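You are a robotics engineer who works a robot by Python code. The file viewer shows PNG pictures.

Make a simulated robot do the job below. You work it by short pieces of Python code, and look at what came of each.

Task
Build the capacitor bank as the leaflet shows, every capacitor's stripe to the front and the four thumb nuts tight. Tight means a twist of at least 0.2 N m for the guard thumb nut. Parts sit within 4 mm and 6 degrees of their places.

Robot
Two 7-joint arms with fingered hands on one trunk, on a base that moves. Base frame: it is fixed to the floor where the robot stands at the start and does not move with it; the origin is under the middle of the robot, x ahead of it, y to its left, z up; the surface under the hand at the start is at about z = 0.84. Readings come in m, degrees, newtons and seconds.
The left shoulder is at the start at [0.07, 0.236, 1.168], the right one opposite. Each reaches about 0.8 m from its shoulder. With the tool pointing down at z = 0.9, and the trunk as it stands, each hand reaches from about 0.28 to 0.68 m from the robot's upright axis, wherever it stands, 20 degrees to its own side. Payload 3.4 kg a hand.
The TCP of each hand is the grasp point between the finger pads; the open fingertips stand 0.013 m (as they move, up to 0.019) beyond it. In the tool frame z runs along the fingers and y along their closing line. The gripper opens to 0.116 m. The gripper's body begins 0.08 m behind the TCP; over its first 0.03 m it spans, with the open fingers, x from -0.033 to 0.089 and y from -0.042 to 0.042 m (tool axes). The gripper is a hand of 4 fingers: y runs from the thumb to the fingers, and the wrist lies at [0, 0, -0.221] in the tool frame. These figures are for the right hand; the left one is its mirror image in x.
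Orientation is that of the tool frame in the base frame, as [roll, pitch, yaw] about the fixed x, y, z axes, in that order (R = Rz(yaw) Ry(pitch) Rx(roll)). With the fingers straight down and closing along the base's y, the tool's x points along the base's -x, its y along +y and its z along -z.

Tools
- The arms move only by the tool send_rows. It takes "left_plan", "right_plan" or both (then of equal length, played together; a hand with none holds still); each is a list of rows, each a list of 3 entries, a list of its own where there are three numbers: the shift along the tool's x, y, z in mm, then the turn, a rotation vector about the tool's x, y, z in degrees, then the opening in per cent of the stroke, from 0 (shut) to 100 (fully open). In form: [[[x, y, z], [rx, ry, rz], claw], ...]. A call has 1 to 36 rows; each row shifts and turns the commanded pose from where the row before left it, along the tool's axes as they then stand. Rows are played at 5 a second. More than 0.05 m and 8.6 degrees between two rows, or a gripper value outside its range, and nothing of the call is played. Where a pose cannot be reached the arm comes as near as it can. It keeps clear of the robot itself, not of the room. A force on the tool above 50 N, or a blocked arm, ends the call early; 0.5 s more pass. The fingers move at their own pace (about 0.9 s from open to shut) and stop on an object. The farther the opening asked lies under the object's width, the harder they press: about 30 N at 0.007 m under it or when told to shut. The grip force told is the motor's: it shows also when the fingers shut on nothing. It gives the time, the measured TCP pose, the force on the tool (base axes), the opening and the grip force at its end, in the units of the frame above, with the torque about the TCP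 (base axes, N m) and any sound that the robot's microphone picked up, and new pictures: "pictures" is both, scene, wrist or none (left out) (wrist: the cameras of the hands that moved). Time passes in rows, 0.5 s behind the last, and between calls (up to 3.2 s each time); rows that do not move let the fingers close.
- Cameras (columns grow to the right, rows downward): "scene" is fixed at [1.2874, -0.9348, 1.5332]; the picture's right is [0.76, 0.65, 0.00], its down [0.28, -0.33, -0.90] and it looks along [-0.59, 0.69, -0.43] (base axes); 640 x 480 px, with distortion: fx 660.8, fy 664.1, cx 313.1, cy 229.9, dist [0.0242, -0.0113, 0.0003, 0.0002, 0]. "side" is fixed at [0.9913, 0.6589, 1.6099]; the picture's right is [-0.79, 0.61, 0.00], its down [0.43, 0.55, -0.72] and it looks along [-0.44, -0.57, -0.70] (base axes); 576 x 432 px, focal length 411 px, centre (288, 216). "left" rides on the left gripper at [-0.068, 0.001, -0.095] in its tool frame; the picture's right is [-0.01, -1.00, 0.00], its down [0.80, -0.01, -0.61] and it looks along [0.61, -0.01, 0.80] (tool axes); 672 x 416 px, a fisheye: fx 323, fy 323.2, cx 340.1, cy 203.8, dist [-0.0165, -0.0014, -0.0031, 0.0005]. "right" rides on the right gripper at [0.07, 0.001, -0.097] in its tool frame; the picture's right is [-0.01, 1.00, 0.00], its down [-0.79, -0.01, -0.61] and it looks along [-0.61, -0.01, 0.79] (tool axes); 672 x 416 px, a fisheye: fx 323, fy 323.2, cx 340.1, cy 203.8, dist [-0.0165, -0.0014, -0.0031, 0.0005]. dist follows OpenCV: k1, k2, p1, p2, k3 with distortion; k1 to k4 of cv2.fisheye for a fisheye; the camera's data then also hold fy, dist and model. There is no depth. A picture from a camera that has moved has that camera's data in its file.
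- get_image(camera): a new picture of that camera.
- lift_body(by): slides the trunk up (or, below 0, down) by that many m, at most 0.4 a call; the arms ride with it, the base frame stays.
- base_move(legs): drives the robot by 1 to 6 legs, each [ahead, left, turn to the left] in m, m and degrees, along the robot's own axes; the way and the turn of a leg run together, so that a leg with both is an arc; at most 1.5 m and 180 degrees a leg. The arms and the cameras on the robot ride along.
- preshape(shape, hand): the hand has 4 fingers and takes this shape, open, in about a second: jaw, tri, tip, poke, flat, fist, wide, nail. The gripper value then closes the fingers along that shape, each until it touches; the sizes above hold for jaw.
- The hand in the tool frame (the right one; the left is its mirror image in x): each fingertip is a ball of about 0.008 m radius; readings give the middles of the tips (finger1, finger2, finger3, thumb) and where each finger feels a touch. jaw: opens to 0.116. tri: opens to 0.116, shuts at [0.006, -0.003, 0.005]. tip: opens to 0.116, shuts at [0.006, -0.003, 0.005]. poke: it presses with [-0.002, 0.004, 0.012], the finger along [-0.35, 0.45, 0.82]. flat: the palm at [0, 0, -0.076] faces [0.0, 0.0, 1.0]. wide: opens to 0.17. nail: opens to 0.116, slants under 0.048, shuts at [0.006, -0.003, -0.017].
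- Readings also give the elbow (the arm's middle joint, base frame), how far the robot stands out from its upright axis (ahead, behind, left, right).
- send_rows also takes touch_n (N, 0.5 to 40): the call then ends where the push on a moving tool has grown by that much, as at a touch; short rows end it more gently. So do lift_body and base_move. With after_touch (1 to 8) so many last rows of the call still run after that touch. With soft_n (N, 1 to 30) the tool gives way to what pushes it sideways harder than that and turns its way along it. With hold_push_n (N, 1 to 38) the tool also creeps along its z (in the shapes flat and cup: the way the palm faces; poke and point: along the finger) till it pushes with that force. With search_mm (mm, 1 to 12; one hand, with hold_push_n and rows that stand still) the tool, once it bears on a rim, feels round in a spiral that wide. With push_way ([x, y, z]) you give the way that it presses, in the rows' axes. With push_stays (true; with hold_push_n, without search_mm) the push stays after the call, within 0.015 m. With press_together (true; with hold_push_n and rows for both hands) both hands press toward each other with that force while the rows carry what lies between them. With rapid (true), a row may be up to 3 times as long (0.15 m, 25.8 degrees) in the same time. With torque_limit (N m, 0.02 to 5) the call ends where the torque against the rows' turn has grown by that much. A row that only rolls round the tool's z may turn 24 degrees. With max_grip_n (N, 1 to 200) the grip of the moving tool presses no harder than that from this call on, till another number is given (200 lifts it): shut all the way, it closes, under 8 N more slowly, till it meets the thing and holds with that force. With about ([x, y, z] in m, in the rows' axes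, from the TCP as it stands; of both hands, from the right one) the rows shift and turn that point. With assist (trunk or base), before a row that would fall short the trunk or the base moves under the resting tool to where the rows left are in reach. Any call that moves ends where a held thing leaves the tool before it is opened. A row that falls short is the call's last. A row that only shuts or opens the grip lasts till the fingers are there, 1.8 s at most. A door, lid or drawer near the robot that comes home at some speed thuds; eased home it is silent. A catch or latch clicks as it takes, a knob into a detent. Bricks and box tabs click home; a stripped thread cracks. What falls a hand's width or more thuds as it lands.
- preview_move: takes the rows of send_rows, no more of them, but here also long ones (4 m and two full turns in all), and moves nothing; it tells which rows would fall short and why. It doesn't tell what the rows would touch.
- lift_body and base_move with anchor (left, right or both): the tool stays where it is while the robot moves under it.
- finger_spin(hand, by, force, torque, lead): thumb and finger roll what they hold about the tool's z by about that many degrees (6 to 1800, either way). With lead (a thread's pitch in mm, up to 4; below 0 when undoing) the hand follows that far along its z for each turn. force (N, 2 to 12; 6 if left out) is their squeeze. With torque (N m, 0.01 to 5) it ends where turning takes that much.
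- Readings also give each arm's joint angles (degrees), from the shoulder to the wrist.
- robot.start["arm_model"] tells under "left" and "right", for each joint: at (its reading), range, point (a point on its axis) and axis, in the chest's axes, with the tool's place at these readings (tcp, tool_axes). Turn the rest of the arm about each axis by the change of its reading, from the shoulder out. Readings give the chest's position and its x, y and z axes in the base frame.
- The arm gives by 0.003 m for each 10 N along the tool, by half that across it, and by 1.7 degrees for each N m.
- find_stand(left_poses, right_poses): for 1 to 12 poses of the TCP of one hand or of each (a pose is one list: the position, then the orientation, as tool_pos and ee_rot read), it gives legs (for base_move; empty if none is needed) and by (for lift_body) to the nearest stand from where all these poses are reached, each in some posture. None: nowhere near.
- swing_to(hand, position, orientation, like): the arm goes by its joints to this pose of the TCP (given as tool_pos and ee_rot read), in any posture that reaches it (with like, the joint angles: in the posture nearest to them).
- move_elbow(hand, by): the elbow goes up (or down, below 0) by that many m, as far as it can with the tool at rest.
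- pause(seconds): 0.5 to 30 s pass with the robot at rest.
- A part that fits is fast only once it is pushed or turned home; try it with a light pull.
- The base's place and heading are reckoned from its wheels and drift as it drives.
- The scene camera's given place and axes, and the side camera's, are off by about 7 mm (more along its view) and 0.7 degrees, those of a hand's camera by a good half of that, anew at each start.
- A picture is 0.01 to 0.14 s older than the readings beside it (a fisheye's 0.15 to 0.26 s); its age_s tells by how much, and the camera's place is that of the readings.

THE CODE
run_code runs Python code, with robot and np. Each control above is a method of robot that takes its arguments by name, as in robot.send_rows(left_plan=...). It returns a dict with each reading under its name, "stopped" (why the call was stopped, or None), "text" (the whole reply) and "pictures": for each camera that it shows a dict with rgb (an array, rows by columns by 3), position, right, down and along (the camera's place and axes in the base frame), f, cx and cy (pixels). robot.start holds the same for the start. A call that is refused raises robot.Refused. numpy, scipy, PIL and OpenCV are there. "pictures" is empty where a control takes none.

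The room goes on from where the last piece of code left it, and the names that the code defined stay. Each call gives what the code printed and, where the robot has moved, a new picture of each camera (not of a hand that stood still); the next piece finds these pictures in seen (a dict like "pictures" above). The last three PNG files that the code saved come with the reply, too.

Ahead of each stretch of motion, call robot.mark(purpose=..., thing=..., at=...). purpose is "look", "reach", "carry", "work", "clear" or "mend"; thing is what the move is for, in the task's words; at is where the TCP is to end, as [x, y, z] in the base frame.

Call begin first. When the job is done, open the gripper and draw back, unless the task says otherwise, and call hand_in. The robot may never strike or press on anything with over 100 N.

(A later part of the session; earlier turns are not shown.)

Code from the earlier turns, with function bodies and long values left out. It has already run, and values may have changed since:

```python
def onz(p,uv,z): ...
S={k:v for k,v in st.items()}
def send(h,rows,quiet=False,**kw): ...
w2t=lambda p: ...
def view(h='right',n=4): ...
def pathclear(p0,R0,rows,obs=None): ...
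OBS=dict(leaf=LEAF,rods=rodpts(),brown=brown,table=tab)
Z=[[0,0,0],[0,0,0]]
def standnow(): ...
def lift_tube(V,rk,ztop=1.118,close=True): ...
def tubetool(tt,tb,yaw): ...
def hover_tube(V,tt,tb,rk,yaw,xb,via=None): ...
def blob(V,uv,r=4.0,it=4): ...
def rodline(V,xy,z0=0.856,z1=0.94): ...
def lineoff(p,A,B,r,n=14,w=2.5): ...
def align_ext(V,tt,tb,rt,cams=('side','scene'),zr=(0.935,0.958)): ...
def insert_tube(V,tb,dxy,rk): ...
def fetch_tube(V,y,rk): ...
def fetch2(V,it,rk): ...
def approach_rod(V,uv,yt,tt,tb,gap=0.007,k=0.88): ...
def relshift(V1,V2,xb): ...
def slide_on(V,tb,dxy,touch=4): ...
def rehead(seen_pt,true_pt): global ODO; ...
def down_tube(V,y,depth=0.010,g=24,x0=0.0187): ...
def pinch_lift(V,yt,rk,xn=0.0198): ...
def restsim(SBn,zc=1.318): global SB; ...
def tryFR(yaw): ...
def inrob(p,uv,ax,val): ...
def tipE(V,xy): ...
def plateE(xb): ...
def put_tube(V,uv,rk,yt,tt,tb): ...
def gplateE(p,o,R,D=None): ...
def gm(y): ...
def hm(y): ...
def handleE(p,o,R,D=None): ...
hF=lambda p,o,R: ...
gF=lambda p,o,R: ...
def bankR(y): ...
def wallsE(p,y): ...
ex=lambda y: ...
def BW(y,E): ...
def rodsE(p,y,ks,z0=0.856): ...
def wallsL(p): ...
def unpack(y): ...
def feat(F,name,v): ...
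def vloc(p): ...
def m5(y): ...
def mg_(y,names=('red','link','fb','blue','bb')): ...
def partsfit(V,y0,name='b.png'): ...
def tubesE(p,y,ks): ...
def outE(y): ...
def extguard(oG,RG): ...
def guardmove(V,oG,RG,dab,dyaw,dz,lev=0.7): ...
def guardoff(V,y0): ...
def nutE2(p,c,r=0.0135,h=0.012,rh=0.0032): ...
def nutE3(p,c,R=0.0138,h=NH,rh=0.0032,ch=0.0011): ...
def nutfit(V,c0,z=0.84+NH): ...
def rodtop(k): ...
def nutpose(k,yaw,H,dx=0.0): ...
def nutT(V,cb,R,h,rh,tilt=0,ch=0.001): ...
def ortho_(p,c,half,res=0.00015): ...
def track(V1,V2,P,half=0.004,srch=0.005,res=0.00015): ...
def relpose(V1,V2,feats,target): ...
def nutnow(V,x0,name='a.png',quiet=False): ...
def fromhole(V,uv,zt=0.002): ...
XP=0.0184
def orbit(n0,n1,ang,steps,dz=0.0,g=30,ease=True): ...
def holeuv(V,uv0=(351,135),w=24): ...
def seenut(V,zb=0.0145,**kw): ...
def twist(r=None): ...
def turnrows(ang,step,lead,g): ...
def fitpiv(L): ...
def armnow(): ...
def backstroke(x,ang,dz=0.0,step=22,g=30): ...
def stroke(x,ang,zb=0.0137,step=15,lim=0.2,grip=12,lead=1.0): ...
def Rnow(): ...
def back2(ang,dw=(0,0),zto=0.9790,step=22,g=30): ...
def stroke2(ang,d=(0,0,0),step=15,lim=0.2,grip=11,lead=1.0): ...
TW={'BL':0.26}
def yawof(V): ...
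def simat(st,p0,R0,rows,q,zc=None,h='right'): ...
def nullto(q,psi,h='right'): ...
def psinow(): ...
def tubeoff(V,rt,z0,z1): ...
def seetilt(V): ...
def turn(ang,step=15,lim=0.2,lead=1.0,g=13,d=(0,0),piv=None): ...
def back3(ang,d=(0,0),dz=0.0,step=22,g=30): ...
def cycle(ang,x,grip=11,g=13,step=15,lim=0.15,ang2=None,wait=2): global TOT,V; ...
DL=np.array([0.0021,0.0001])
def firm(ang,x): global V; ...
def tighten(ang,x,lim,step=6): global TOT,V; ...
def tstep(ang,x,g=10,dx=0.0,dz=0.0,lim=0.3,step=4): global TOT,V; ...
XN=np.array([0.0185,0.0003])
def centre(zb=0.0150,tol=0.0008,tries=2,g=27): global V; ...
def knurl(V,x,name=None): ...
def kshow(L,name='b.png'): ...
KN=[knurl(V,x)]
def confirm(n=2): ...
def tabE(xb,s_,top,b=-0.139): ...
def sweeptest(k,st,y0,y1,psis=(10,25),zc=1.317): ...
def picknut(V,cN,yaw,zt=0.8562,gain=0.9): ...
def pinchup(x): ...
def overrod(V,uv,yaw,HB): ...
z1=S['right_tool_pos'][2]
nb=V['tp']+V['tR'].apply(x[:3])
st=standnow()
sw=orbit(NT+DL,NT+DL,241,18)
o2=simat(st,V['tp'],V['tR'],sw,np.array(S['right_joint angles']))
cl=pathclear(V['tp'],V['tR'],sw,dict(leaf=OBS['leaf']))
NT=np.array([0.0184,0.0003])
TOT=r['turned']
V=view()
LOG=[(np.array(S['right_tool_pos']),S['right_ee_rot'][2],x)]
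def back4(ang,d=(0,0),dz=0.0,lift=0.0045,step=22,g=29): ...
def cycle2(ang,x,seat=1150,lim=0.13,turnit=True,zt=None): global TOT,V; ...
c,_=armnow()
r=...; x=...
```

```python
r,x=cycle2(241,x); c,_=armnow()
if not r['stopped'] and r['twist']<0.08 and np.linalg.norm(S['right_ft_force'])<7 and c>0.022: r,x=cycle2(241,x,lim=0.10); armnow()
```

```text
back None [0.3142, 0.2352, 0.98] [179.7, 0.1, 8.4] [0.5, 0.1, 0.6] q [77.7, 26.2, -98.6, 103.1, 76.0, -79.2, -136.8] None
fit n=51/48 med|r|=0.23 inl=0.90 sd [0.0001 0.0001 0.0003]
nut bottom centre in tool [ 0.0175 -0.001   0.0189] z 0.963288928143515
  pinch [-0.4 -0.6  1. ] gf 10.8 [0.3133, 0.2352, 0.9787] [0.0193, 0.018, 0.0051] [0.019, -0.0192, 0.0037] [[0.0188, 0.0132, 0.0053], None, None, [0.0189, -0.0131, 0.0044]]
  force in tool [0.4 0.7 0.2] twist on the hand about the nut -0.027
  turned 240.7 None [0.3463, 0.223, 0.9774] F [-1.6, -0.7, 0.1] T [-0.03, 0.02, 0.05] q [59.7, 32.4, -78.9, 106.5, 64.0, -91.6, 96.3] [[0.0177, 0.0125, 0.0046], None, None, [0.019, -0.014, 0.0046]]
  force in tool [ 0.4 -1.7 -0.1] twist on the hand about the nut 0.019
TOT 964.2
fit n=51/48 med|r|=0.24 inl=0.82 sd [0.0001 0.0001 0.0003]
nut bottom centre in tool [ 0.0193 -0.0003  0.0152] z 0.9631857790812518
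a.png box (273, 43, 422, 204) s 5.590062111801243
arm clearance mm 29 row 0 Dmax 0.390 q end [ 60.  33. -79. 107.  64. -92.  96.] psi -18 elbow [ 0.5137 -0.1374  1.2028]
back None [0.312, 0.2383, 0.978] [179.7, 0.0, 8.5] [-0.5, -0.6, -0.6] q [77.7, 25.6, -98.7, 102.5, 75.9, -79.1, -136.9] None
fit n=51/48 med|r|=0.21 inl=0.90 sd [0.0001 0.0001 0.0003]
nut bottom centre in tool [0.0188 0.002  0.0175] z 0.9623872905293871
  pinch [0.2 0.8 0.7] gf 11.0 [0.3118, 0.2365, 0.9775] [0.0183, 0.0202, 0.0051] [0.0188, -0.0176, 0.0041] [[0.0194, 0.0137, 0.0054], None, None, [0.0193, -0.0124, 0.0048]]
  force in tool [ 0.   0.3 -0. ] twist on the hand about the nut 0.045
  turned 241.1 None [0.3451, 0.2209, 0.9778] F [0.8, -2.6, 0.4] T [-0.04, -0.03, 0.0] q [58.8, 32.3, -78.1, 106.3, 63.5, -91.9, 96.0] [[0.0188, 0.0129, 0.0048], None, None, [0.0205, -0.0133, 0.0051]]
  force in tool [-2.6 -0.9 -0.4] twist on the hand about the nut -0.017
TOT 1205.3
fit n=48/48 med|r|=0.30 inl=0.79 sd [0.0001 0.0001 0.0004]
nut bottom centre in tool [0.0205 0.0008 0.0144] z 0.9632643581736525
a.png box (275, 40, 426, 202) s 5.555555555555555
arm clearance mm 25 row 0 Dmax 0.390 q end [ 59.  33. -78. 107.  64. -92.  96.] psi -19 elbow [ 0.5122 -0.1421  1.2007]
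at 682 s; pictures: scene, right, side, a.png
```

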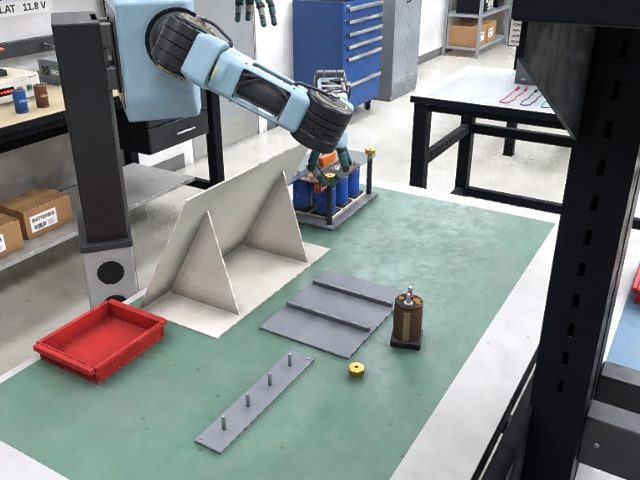

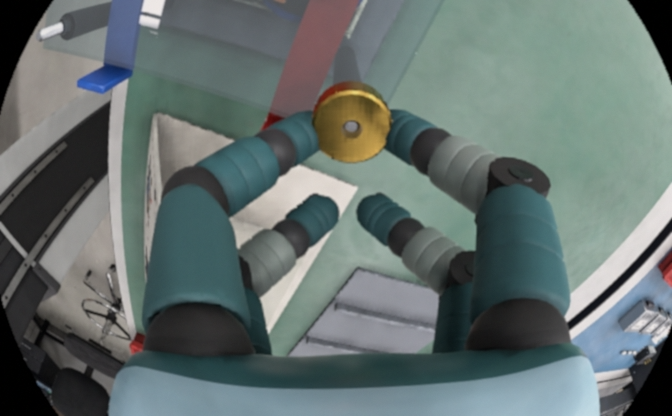

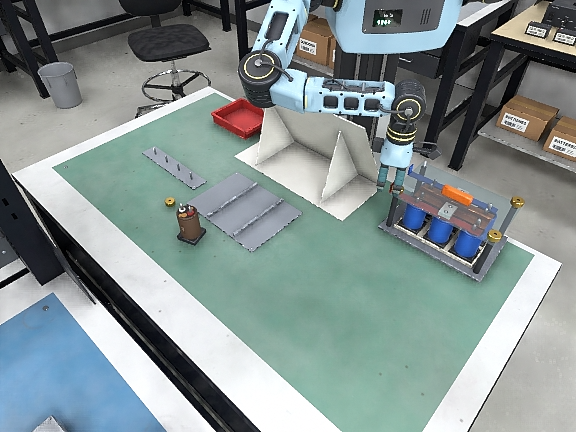

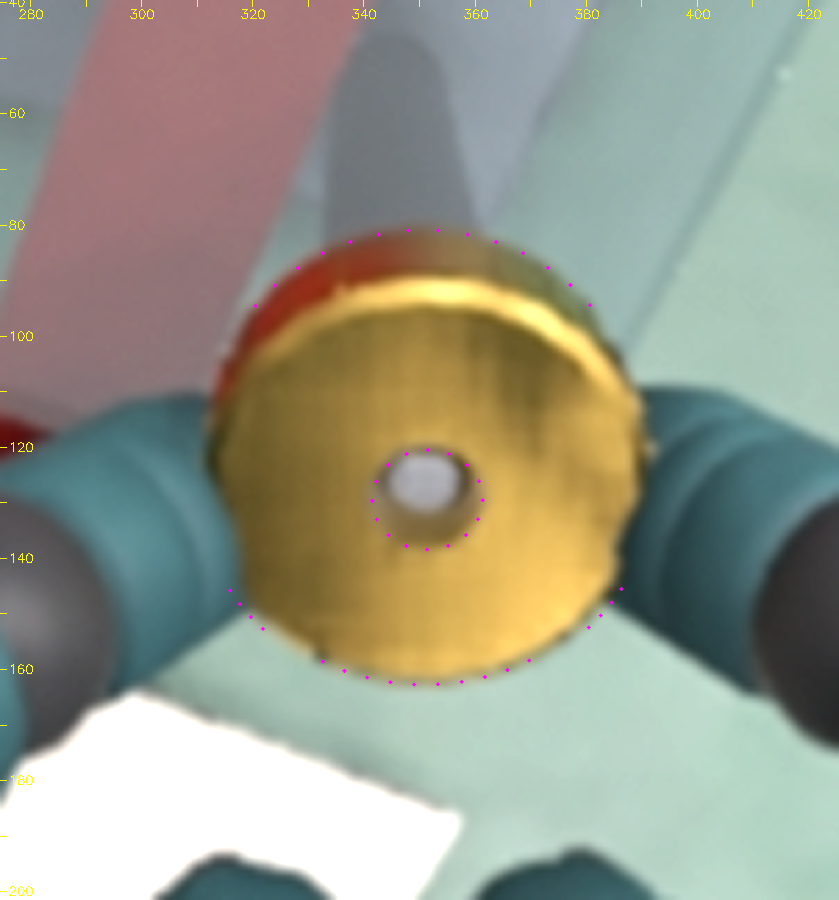

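```python
print(S['right_fingertips'],S['right_grip_force'])
def freshpinch(ang,x):
    global V
    Ft=Rnow().inv().apply(S['right_ft_force'])
    r=back4(ang,(x[:2]-XN)*0.3,dz=float(np.clip(x[2]-0.0168,-0.0025,0.001))); assert not r['stopped']
    send('right',[Z+[28]]*2,quiet=True)
    V=view(); x=seenut(V,0.016,quiet=True)
    d=np.r_[(x[:2]-XN)*0.85,np.clip((x[2]-0.0158)*0.7,-0.001,0.0012)]*1000; print(d); assert abs(d).max()<3.2
    r=send('right',[[[*map(float,d)],[0,0,0],26],Z+[20]]+[Z+[13]]*4,max_grip_n=11,quiet=True); print(S['right_grip_force'],S['right_fingertips'],r.get('right_touch')); twist(r)
    V=view(n=8); return seenut(V,0.015)
x=freshpinch(106,x)
```

```text
[[0.0194, 0.0157, 0.004], [-0.0196, 0.0101, 0.0032], [-0.0187, -0.011, 0.0027], [0.0179, -0.0148, 0.0049]] 1.9
back None [0.3465, 0.2558, 0.9794] [-179.9, -0.2, -126.8] [-0.3, 0.1, -0.4] q [70.1, 28.0, -88.1, 97.9, 71.6, -85.1, -10.3] None
fit n=51/48 med|r|=0.17 inl=0.90 sd [0.0001 0.0001 0.0003]
nut bottom centre in tool [ 0.0187 -0.      0.0189] z 0.961416347008413
[ 0.1945 -0.2732  1.2   ]
10.7 [[0.0197, 0.018, 0.0035], [-0.0185, 0.0068, 0.0], [-0.0189, -0.0066, 0.0003], [0.019, -0.0189, 0.0039]] [[0.0185, 0.0133, 0.0033], None, None, [0.0192, -0.0137, 0.0039]]
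  force in tool [-0.7 -0.4 -0.2] twist on the hand about the nut 0.002
fit n=51/48 med|r|=0.21 inl=0.90 sd [0.0001 0.0001 0.0003]
nut bottom centre in tool [ 0.0186 -0.0003  0.0182] z 0.9610639423130585
a.png box (273, 42, 421, 201) s 5.660377358490566
at 687 s; pictures: scene, right, side, a.png
```

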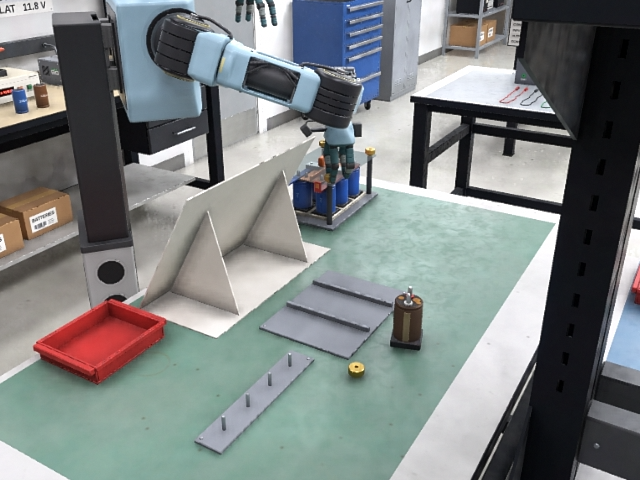

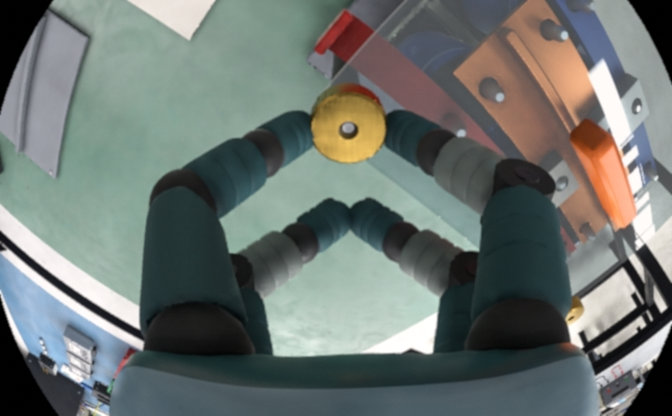

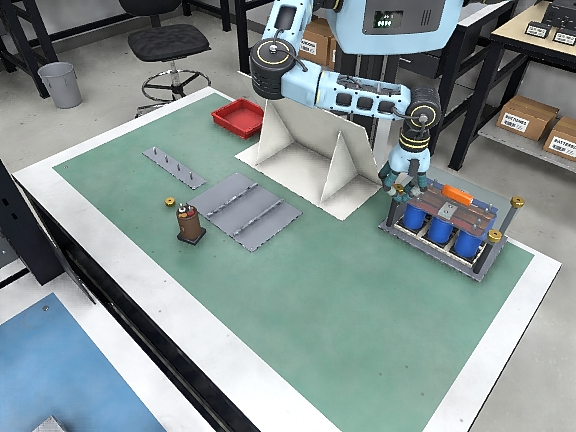

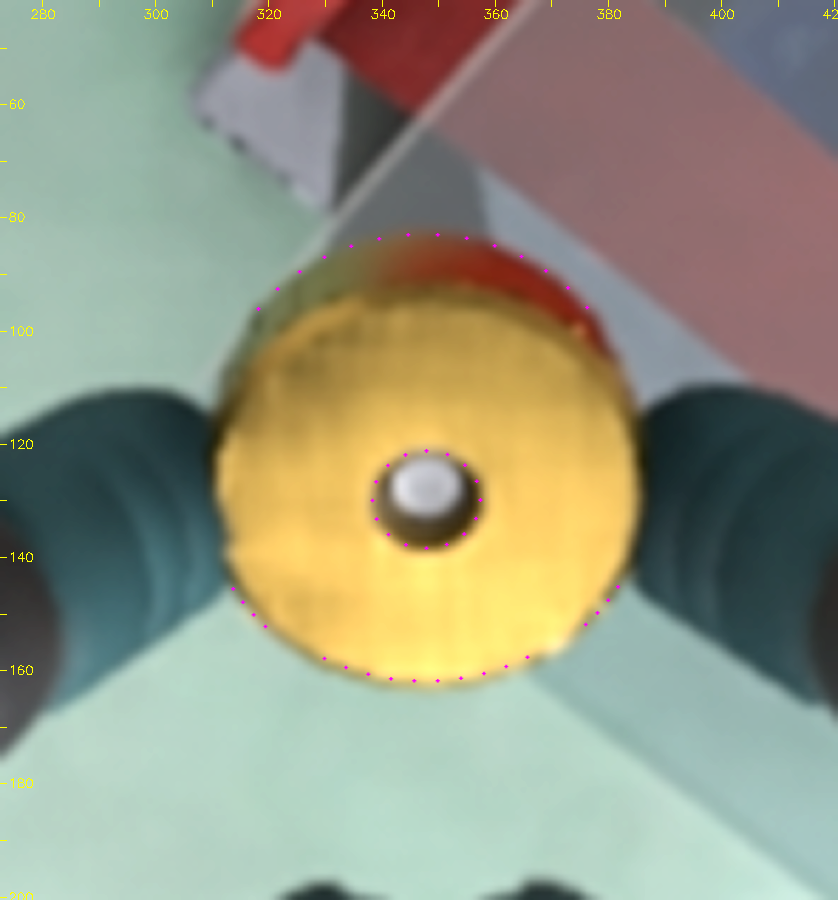

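```python
def windup(x,nmax=4,first=10,goal=0.255):
    global V,KN
    KN=[knurl(V,x)]
    for k in range(nmax):
        if abs(x[0]-XN[0])>0.002 or S['right_fingertips'][0][1]-S['right_fingertips'][3][1]<0.033 or np.linalg.norm(S['right_ft_force'])>9: print('stop: check'); break
        Fx=Rnow().inv().apply(S['right_ft_force'])[0]; dx=float(np.clip(Fx*0.12+(x[0]-XN[0])*500,-0.8,0.8))
        r,x=tstep(first if k==0 else 7.5,x,g=5,dx=dx,step=2.5); KN.append(knurl(V,x))
        if r['twist']>goal: break
    kshow(KN); return x
print(S['right_tool_pos'])
r=send('right',[[[0,0,1.5],[0,0,0],13]]+[Z+[13]],quiet=True); twist(r)
r=send('right',[Z+[5]]*3,max_grip_n=30,quiet=True); print(S['right_grip_force'],S['right_tool_pos'],S['right_fingertips'],r.get('right_touch')); twist(r)
V=view(n=8); x=seenut(V,0.016,quiet=True)
x=windup(x,3)
```

```text
[0.3461, 0.254, 0.9769]
  force in tool [-0.6  0.3  0.4] twist on the hand about the nut 0.026
30.4 [0.3462, 0.256, 0.9783] [[0.0197, 0.018, 0.0035], [-0.0188, 0.0048, -0.001], [-0.0189, -0.0053, -0.0017], [0.0186, -0.0169, 0.0028]] [[0.0197, 0.0141, 0.0031], None, None, [0.0188, -0.0129, 0.0032]]
  force in tool [-1.9  0.  -0.5] twist on the hand about the nut -0.070
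fit n=50/48 med|r|=0.25 inl=0.84 sd [0.0001 0.0001 0.0004]
nut bottom centre in tool [0.0193 0.0004 0.0172] z 0.9616279914796926
  turned 9.4 1215 None [0.3498, 0.253, 0.9775] T [0.02, -0.01, 0.06] q7 -0.8 gf 29.6 tips [0.0197, 0.018, 0.0035] [0.0179, -0.0157, 0.0026] [[0.0197, 0.0138, 0.0039], None, None, [0.019, -0.0126, 0.0031]]
  force in tool [-5.9  0.5  0.1] twist on the hand about the nut 0.069
fit n=50/48 med|r|=0.22 inl=0.82 sd [0.0001 0.0001 0.0003]
nut bottom centre in tool [0.0206 0.0009 0.0168] z 0.9617924392262893
a.png box (276, 39, 425, 199) s 5.625
stop: check
at 690 s; pictures: scene, right, side, a.png, b.png
```

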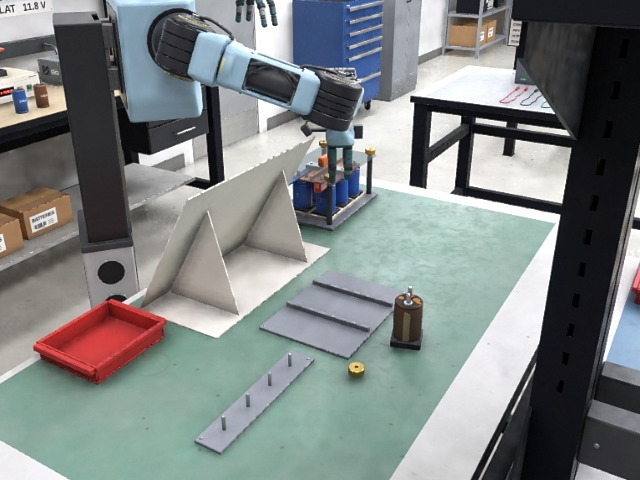

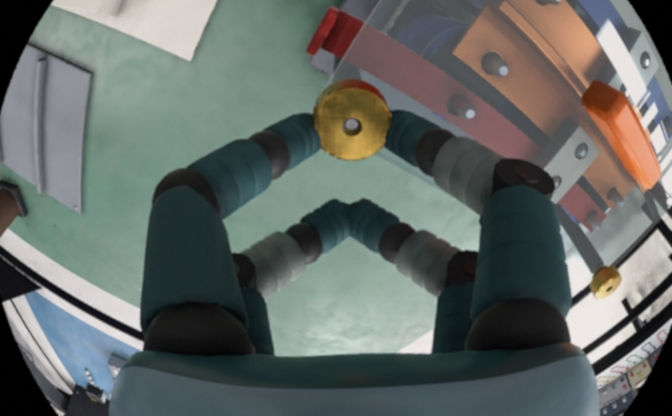

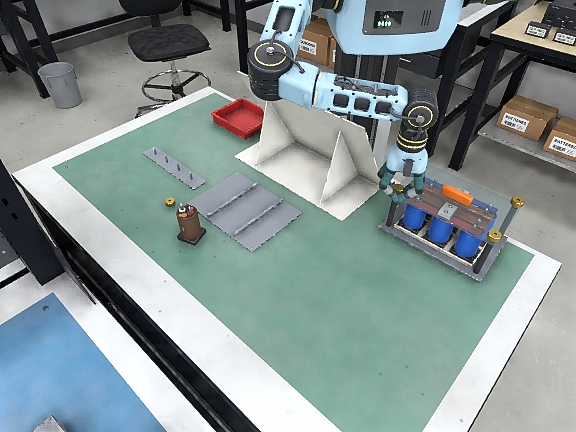

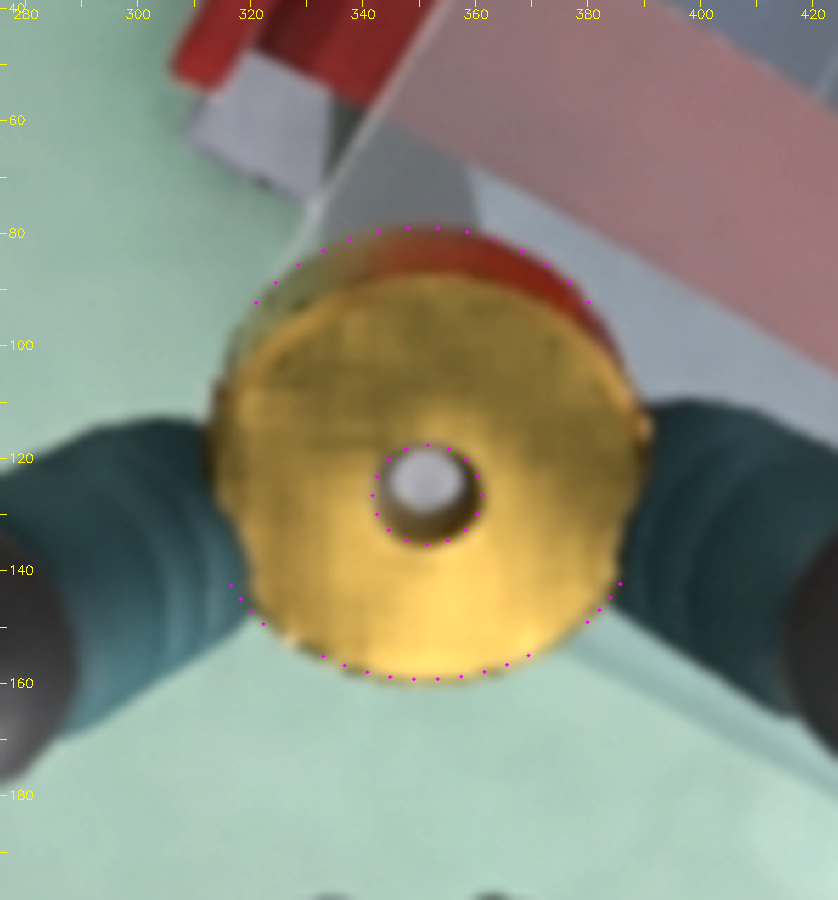

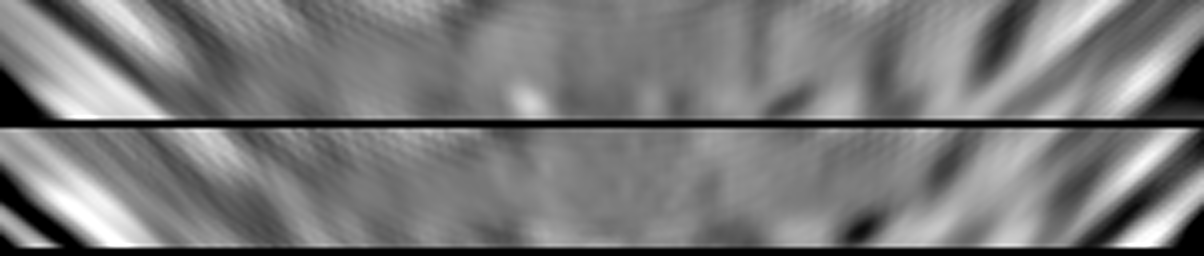

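```python
r,x=tstep(7.5,x,g=5,dx=1.3,dz=0.8,step=2.5); KN.append(knurl(V,x)); kshow(KN)
```

```text
turned 7.3 1222 None [0.3515, 0.2508, 0.9761] T [0.0, 0.05, 0.16] q7 6.2 gf 29.5 tips [0.0197, 0.018, 0.0035] [0.0172, -0.0157, 0.0035] [[0.0187, 0.012, 0.004], None, None, [0.0193, -0.0119, 0.0029]]
  force in tool [-10.2   1.4  -2.9] twist on the hand about the nut 0.186
fit n=48/48 med|r|=0.25 inl=0.85 sd [0.0001 0.0001 0.0004]
nut bottom centre in tool [0.021  0.0007 0.0148] z 0.9634327374731112
a.png box (275, 39, 425, 200) s 5.590062111801243
at 691 s; pictures: scene, right, side, a.png, b.png
```

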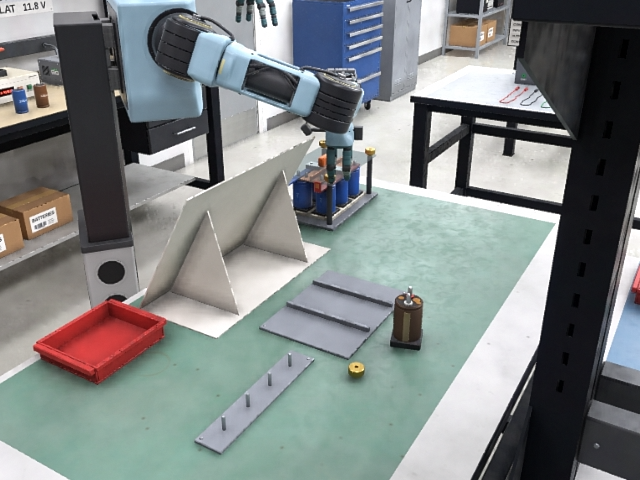

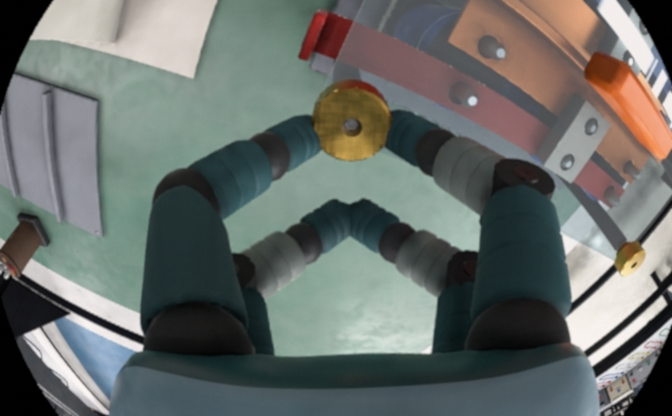

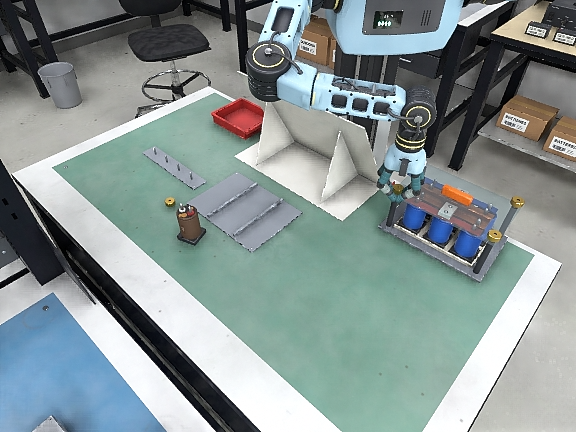

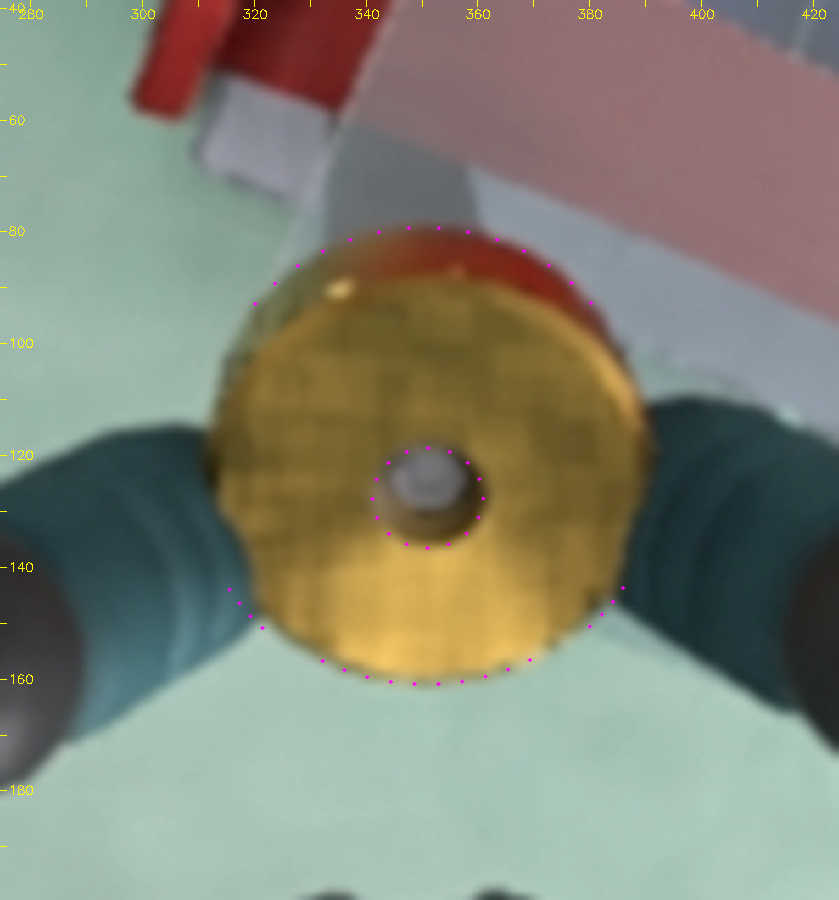

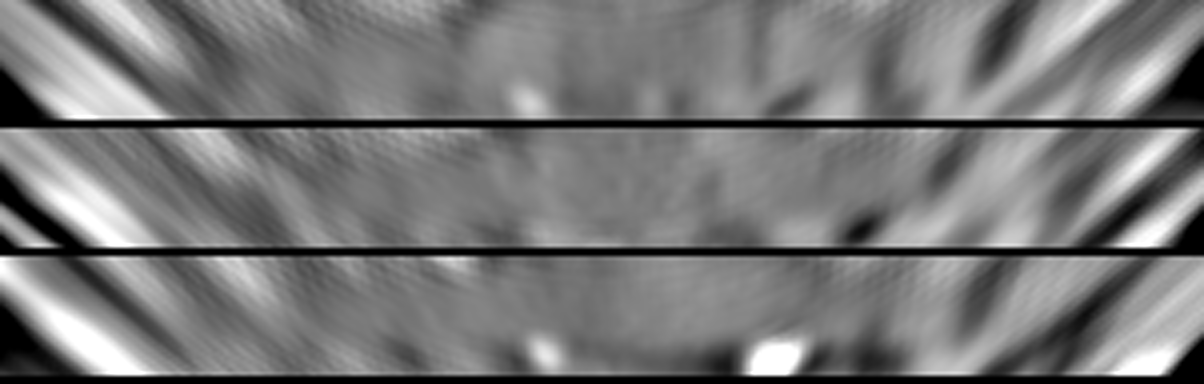

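```python
import inspect
robot.mark(purpose='work',thing='back right thumb nut',at=[float(v) for v in S['right_tool_pos']])
r,x=tstep(6,x,g=5,dx=-0.1,step=2.0); KN.append(knurl(V,x)); kshow(KN); print(x)
```

```text
turned 6.0 1228 None [0.3539, 0.2499, 0.9774] T [0.03, 0.08, 0.19] q7 12.3 gf 29.7 tips [0.0197, 0.018, 0.0035] [0.0186, -0.0162, 0.0033] [[0.0196, 0.0131, 0.0043], None, None, [0.0188, -0.0114, 0.0035]]
  force in tool [-10.1   2.   -4.4] twist on the hand about the nut 0.227
fit n=50/48 med|r|=0.18 inl=0.92 sd [0.0001 0.0001 0.0003]
nut bottom centre in tool [0.0212 0.0009 0.0151] z 0.9625078323150941
a.png box (276, 38, 426, 200) s 5.555555555555555
[0.0212 0.0009 0.0151]
at 692 s; pictures: scene, right, side, a.png, b.png
```

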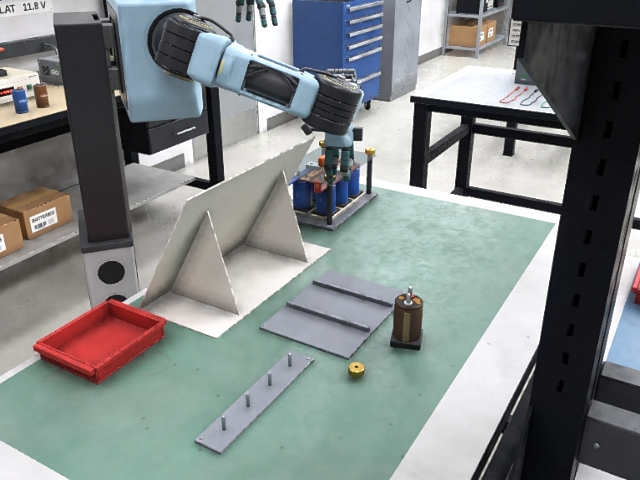

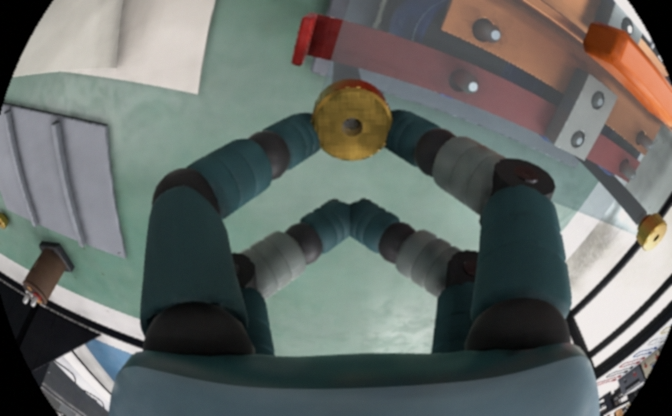

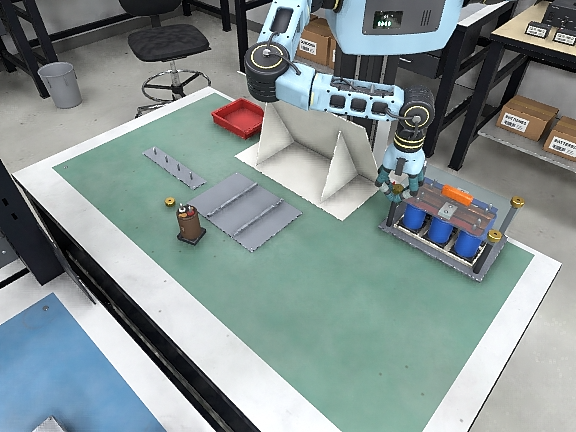

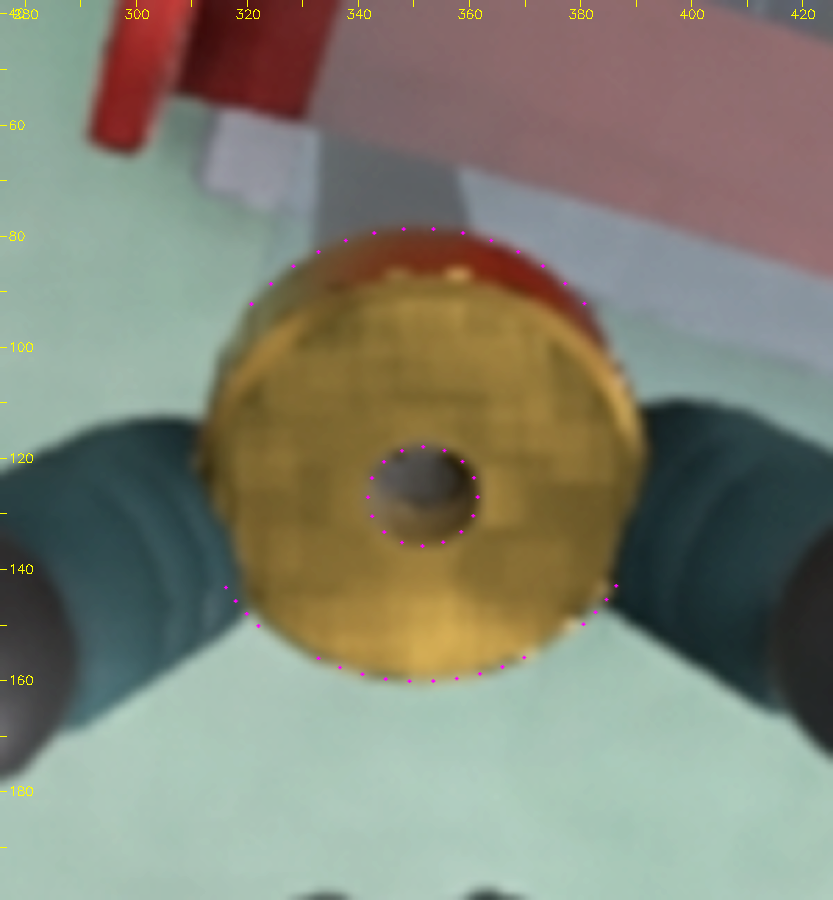

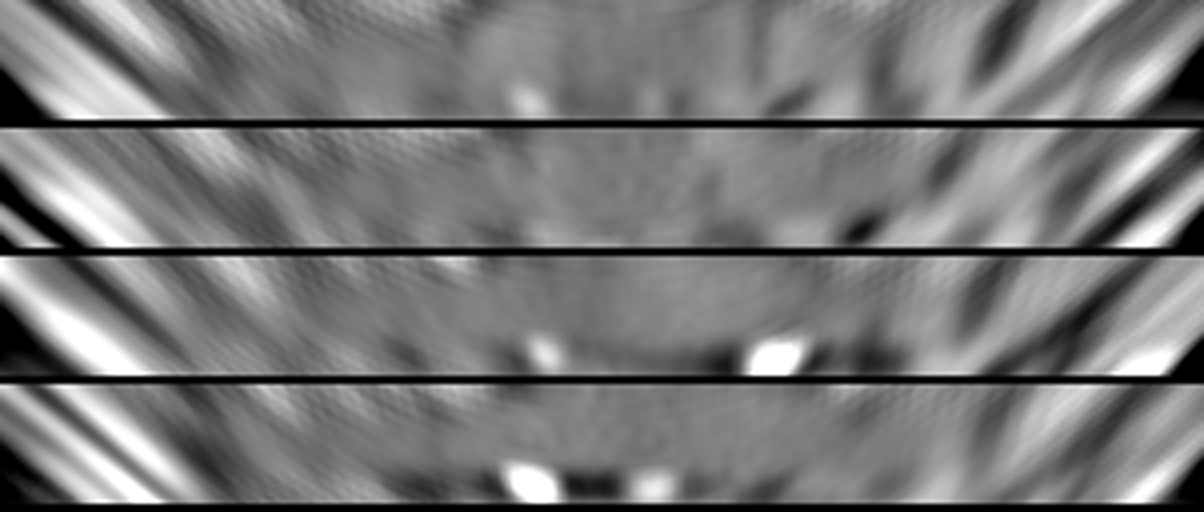

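```python
r,x=tstep(5,x,g=5,dx=-0.1,step=1.7); print(x)
TW['BR']=confirm(1)
```

```text
turned 5.3 1233 None [0.3542, 0.2481, 0.9773] T [0.01, 0.06, 0.1] q7 17.5 gf 29.9 tips [0.0197, 0.018, 0.0035] [0.0186, -0.0162, 0.0033] [[0.0193, 0.0142, 0.0047], None, None, [0.0194, -0.0123, 0.0031]]
  force in tool [-9.4  4.7 -3.3] twist on the hand about the nut 0.186
fit n=49/48 med|r|=0.21 inl=0.88 sd [0.0001 0.0001 0.0003]
nut bottom centre in tool [0.0215 0.0011 0.0151] z 0.9628673788682355
a.png box (276, 37, 427, 199) s 5.555555555555555
[0.0215 0.0011 0.0151]
  force in tool [-9.1  4.3 -3.8] twist on the hand about the nut 0.210
mean twist 0.2098166426928662 [[0.0193, 0.0139, 0.0039], None, None, [0.02, -0.0123, 0.0024]] []
at 694 s; pictures: scene, right, side, a.png
```

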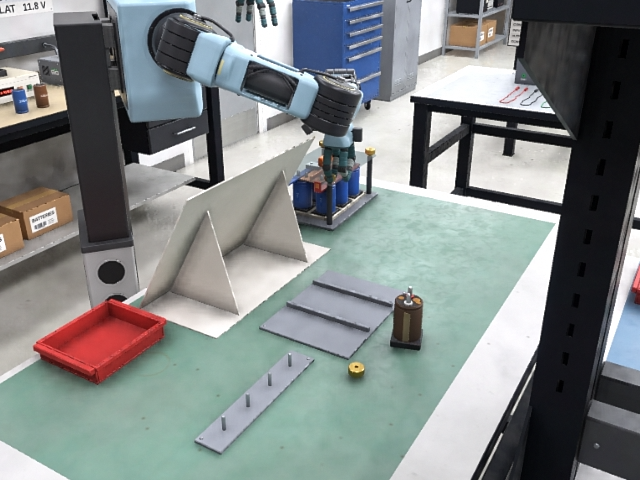

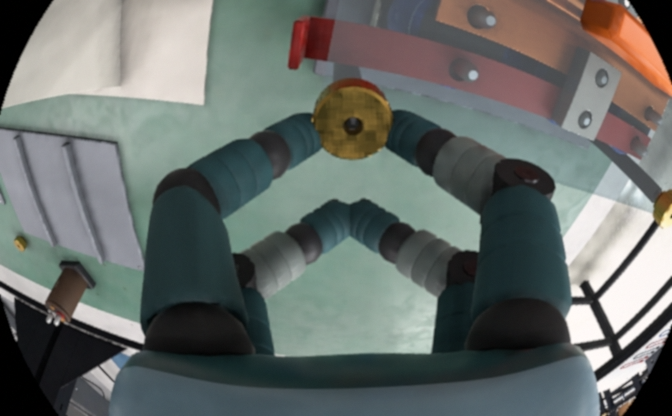

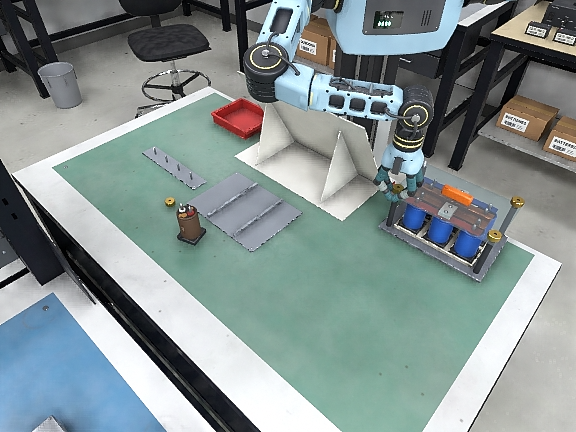

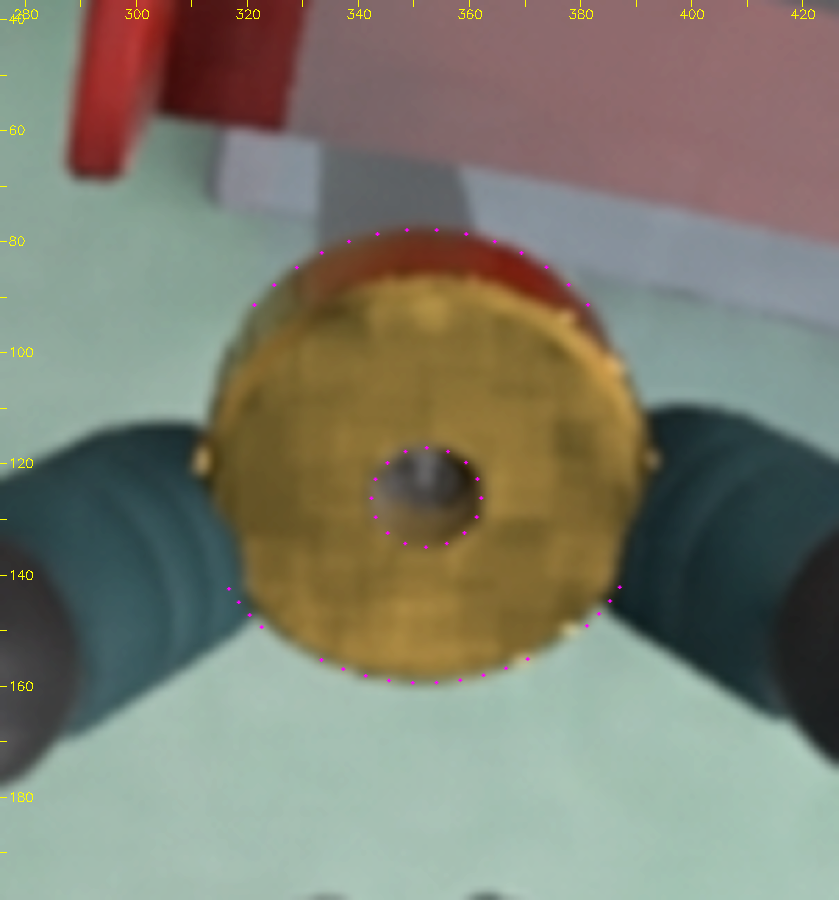

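```python
print(XP,NT,DL,XN)
r=send('right',[Z+[13],Z+[20],Z+[26]],max_grip_n=11,quiet=True); print(S['right_tool_pos'],S['right_ft_force'],S['right_fingertips'])
V=view(); x=seenut(V,0.015,quiet=True); print(x)
x=freshpinch(50,x); print(x)
```

```text
0.0184 [0.0184 0.0003] [0.0021 0.0001] [0.0185 0.0003]
[0.3554, 0.2476, 0.9778] [0.4, -0.5, -0.1] [[0.0184, 0.0228, 0.0051], [-0.0185, 0.021, 0.0042], [-0.0189, -0.0215, 0.0039], [0.0181, -0.0217, 0.0037]]
fit n=51/48 med|r|=0.24 inl=0.82 sd [0.0001 0.0001 0.0003]
nut bottom centre in tool [0.0229 0.0014 0.0157] z 0.9636510074818636
[0.0229 0.0014 0.0157]
back None [0.3371, 0.258, 0.9785] [-179.9, -0.1, -105.1] [0.4, 0.5, 1.2] q [70.0, 26.7, -88.4, 97.6, 71.2, -85.2, -30.8] None
fit n=51/48 med|r|=0.17 inl=0.94 sd [0.0001 0.0001 0.0003]
nut bottom centre in tool [ 0.0169 -0.0007  0.0164] z 0.9621233555354556
[-1.3989 -0.8897  0.3877]
11.2 [[0.0187, 0.0182, 0.0045], [-0.0192, 0.0058, -0.0007], [-0.019, -0.0056, 0.0001], [0.0181, -0.0179, 0.0035]] [[0.0184, 0.0135, 0.0039], None, None, [0.0182, -0.0136, 0.0041]]
  force in tool [0.7 1.2 0.2] twist on the hand about the nut 0.011
fit n=51/48 med|r|=0.23 inl=0.90 sd [0.0001 0.0001 0.0003]
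nut bottom centre in tool [0.0183 0.     0.016 ] z 0.9635310210006848
a.png box (274, 45, 423, 205) s 5.625
[0.0183 0.     0.016 ]
at 701 s; pictures: scene, right, side, a.png
```

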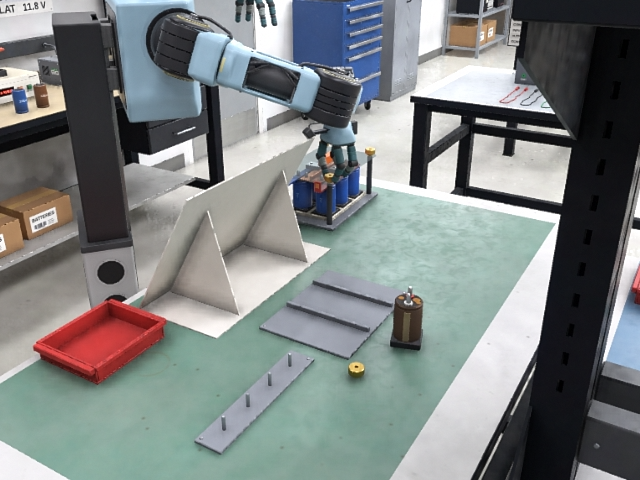

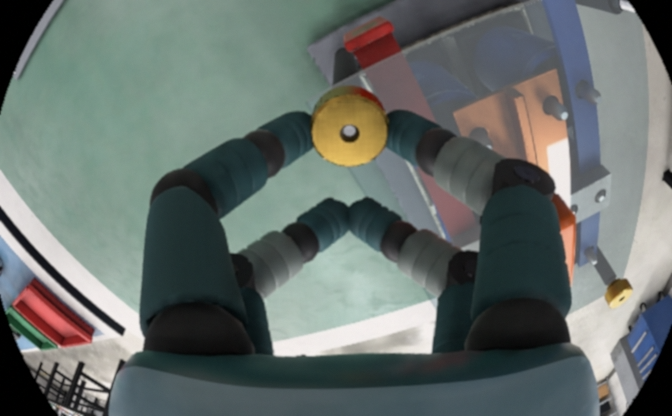

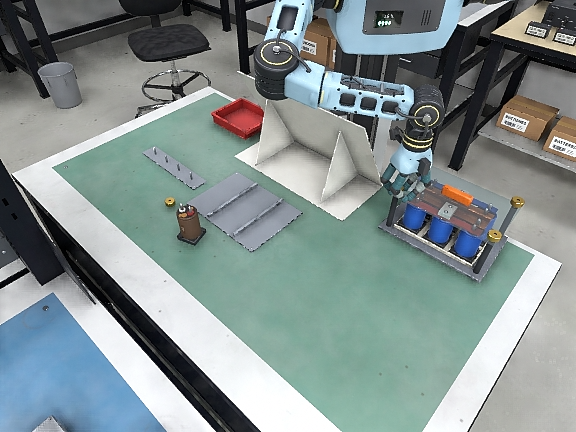

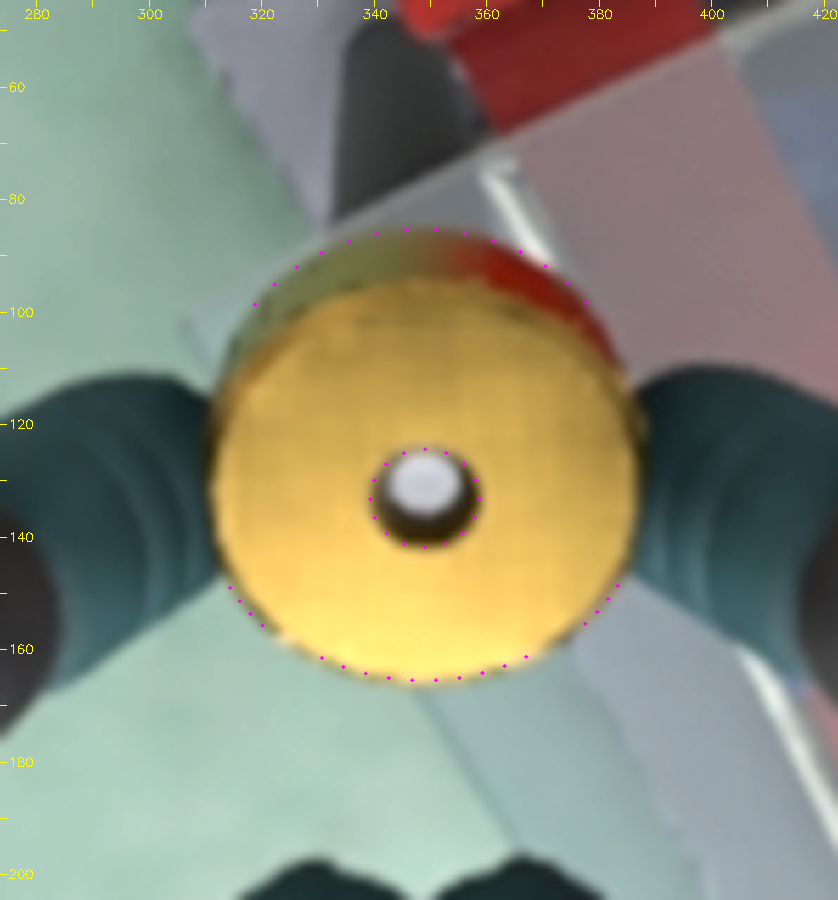

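```python
r=send('right',[Z+[5]]*3,max_grip_n=30,quiet=True); print(S['right_grip_force'],S['right_fingertips'],r.get('right_touch')); twist(r)
V=view(); x=seenut(V,0.015); print(x)
x=windup(x,nmax=3); print(x)
```

```text
29.7 [[0.0187, 0.0182, 0.0045], [-0.0188, 0.0051, 0.0002], [-0.0183, -0.0049, -0.0017], [0.018, -0.0174, 0.0029]] [[0.0186, 0.0127, 0.0042], None, None, [0.0186, -0.0125, 0.0026]]
  force in tool [ 1.1  1.2 -0.2] twist on the hand about the nut 0.062
fit n=51/48 med|r|=0.14 inl=0.94 sd [0.0001 0.0001 0.0003]
nut bottom centre in tool [0.0183 0.0005 0.0158] z 0.963517237147032
a.png box (275, 45, 424, 205) s 5.625
[0.0183 0.0005 0.0158]
  turned 9.4 1243 None [0.3404, 0.2563, 0.9768] T [0.04, 0.02, 0.24] q7 -22.0 gf 30.0 tips [0.0187, 0.0182, 0.0045] [0.018, -0.0174, 0.0029] [[0.0178, 0.013, 0.004], None, None, [0.0191, -0.0128, 0.0026]]
  force in tool [-2.9  0.6 -0.3] twist on the hand about the nut 0.251
fit n=51/48 med|r|=0.19 inl=0.82 sd [0.0001 0.0001 0.0003]
nut bottom centre in tool [0.0179 0.0004 0.0162] z 0.9625080187876801
a.png box (275, 46, 424, 206) s 5.625
  turned 7.4 1250 None [0.3445, 0.2557, 0.9765] T [0.07, 0.04, 0.23] q7 -14.8 gf 30.4 tips [0.0187, 0.0182, 0.0045] [0.018, -0.0174, 0.0029] [[0.0177, 0.0131, 0.0034], None, None, [0.019, -0.0129, 0.0032]]
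  force in tool [-2.9  0.1 -2.9] twist on the hand about the nut 0.231
fit n=51/48 med|r|=0.22 inl=0.86 sd [0.0001 0.0001 0.0003]
nut bottom centre in tool [0.0177 0.0003 0.0159] z 0.962612859544615
a.png box (275, 47, 423, 207) s 5.625
  turned 8.0 1258 None [0.3487, 0.2566, 0.9766] T [0.03, 0.03, 0.08] q7 -7.6 gf 30.4 tips [0.0191, 0.0169, 0.004] [0.018, -0.0174, 0.0029] [[0.02, 0.0132, 0.0039], None, None, [0.0196, -0.0114, 0.0035]]
  force in tool [-5.3  1.  -1.1] twist on the hand about the nut 0.098
fit n=51/48 med|r|=0.20 inl=0.88 sd [0.0001 0.0001 0.0003]
nut bottom centre in tool [0.0213 0.0004 0.0156] z 0.9612557526829859
a.png box (274, 37, 425, 199) s 5.555555555555555
[0.0213 0.0004 0.0156]
at 705 s; pictures: scene, right, side, a.png, b.png
```

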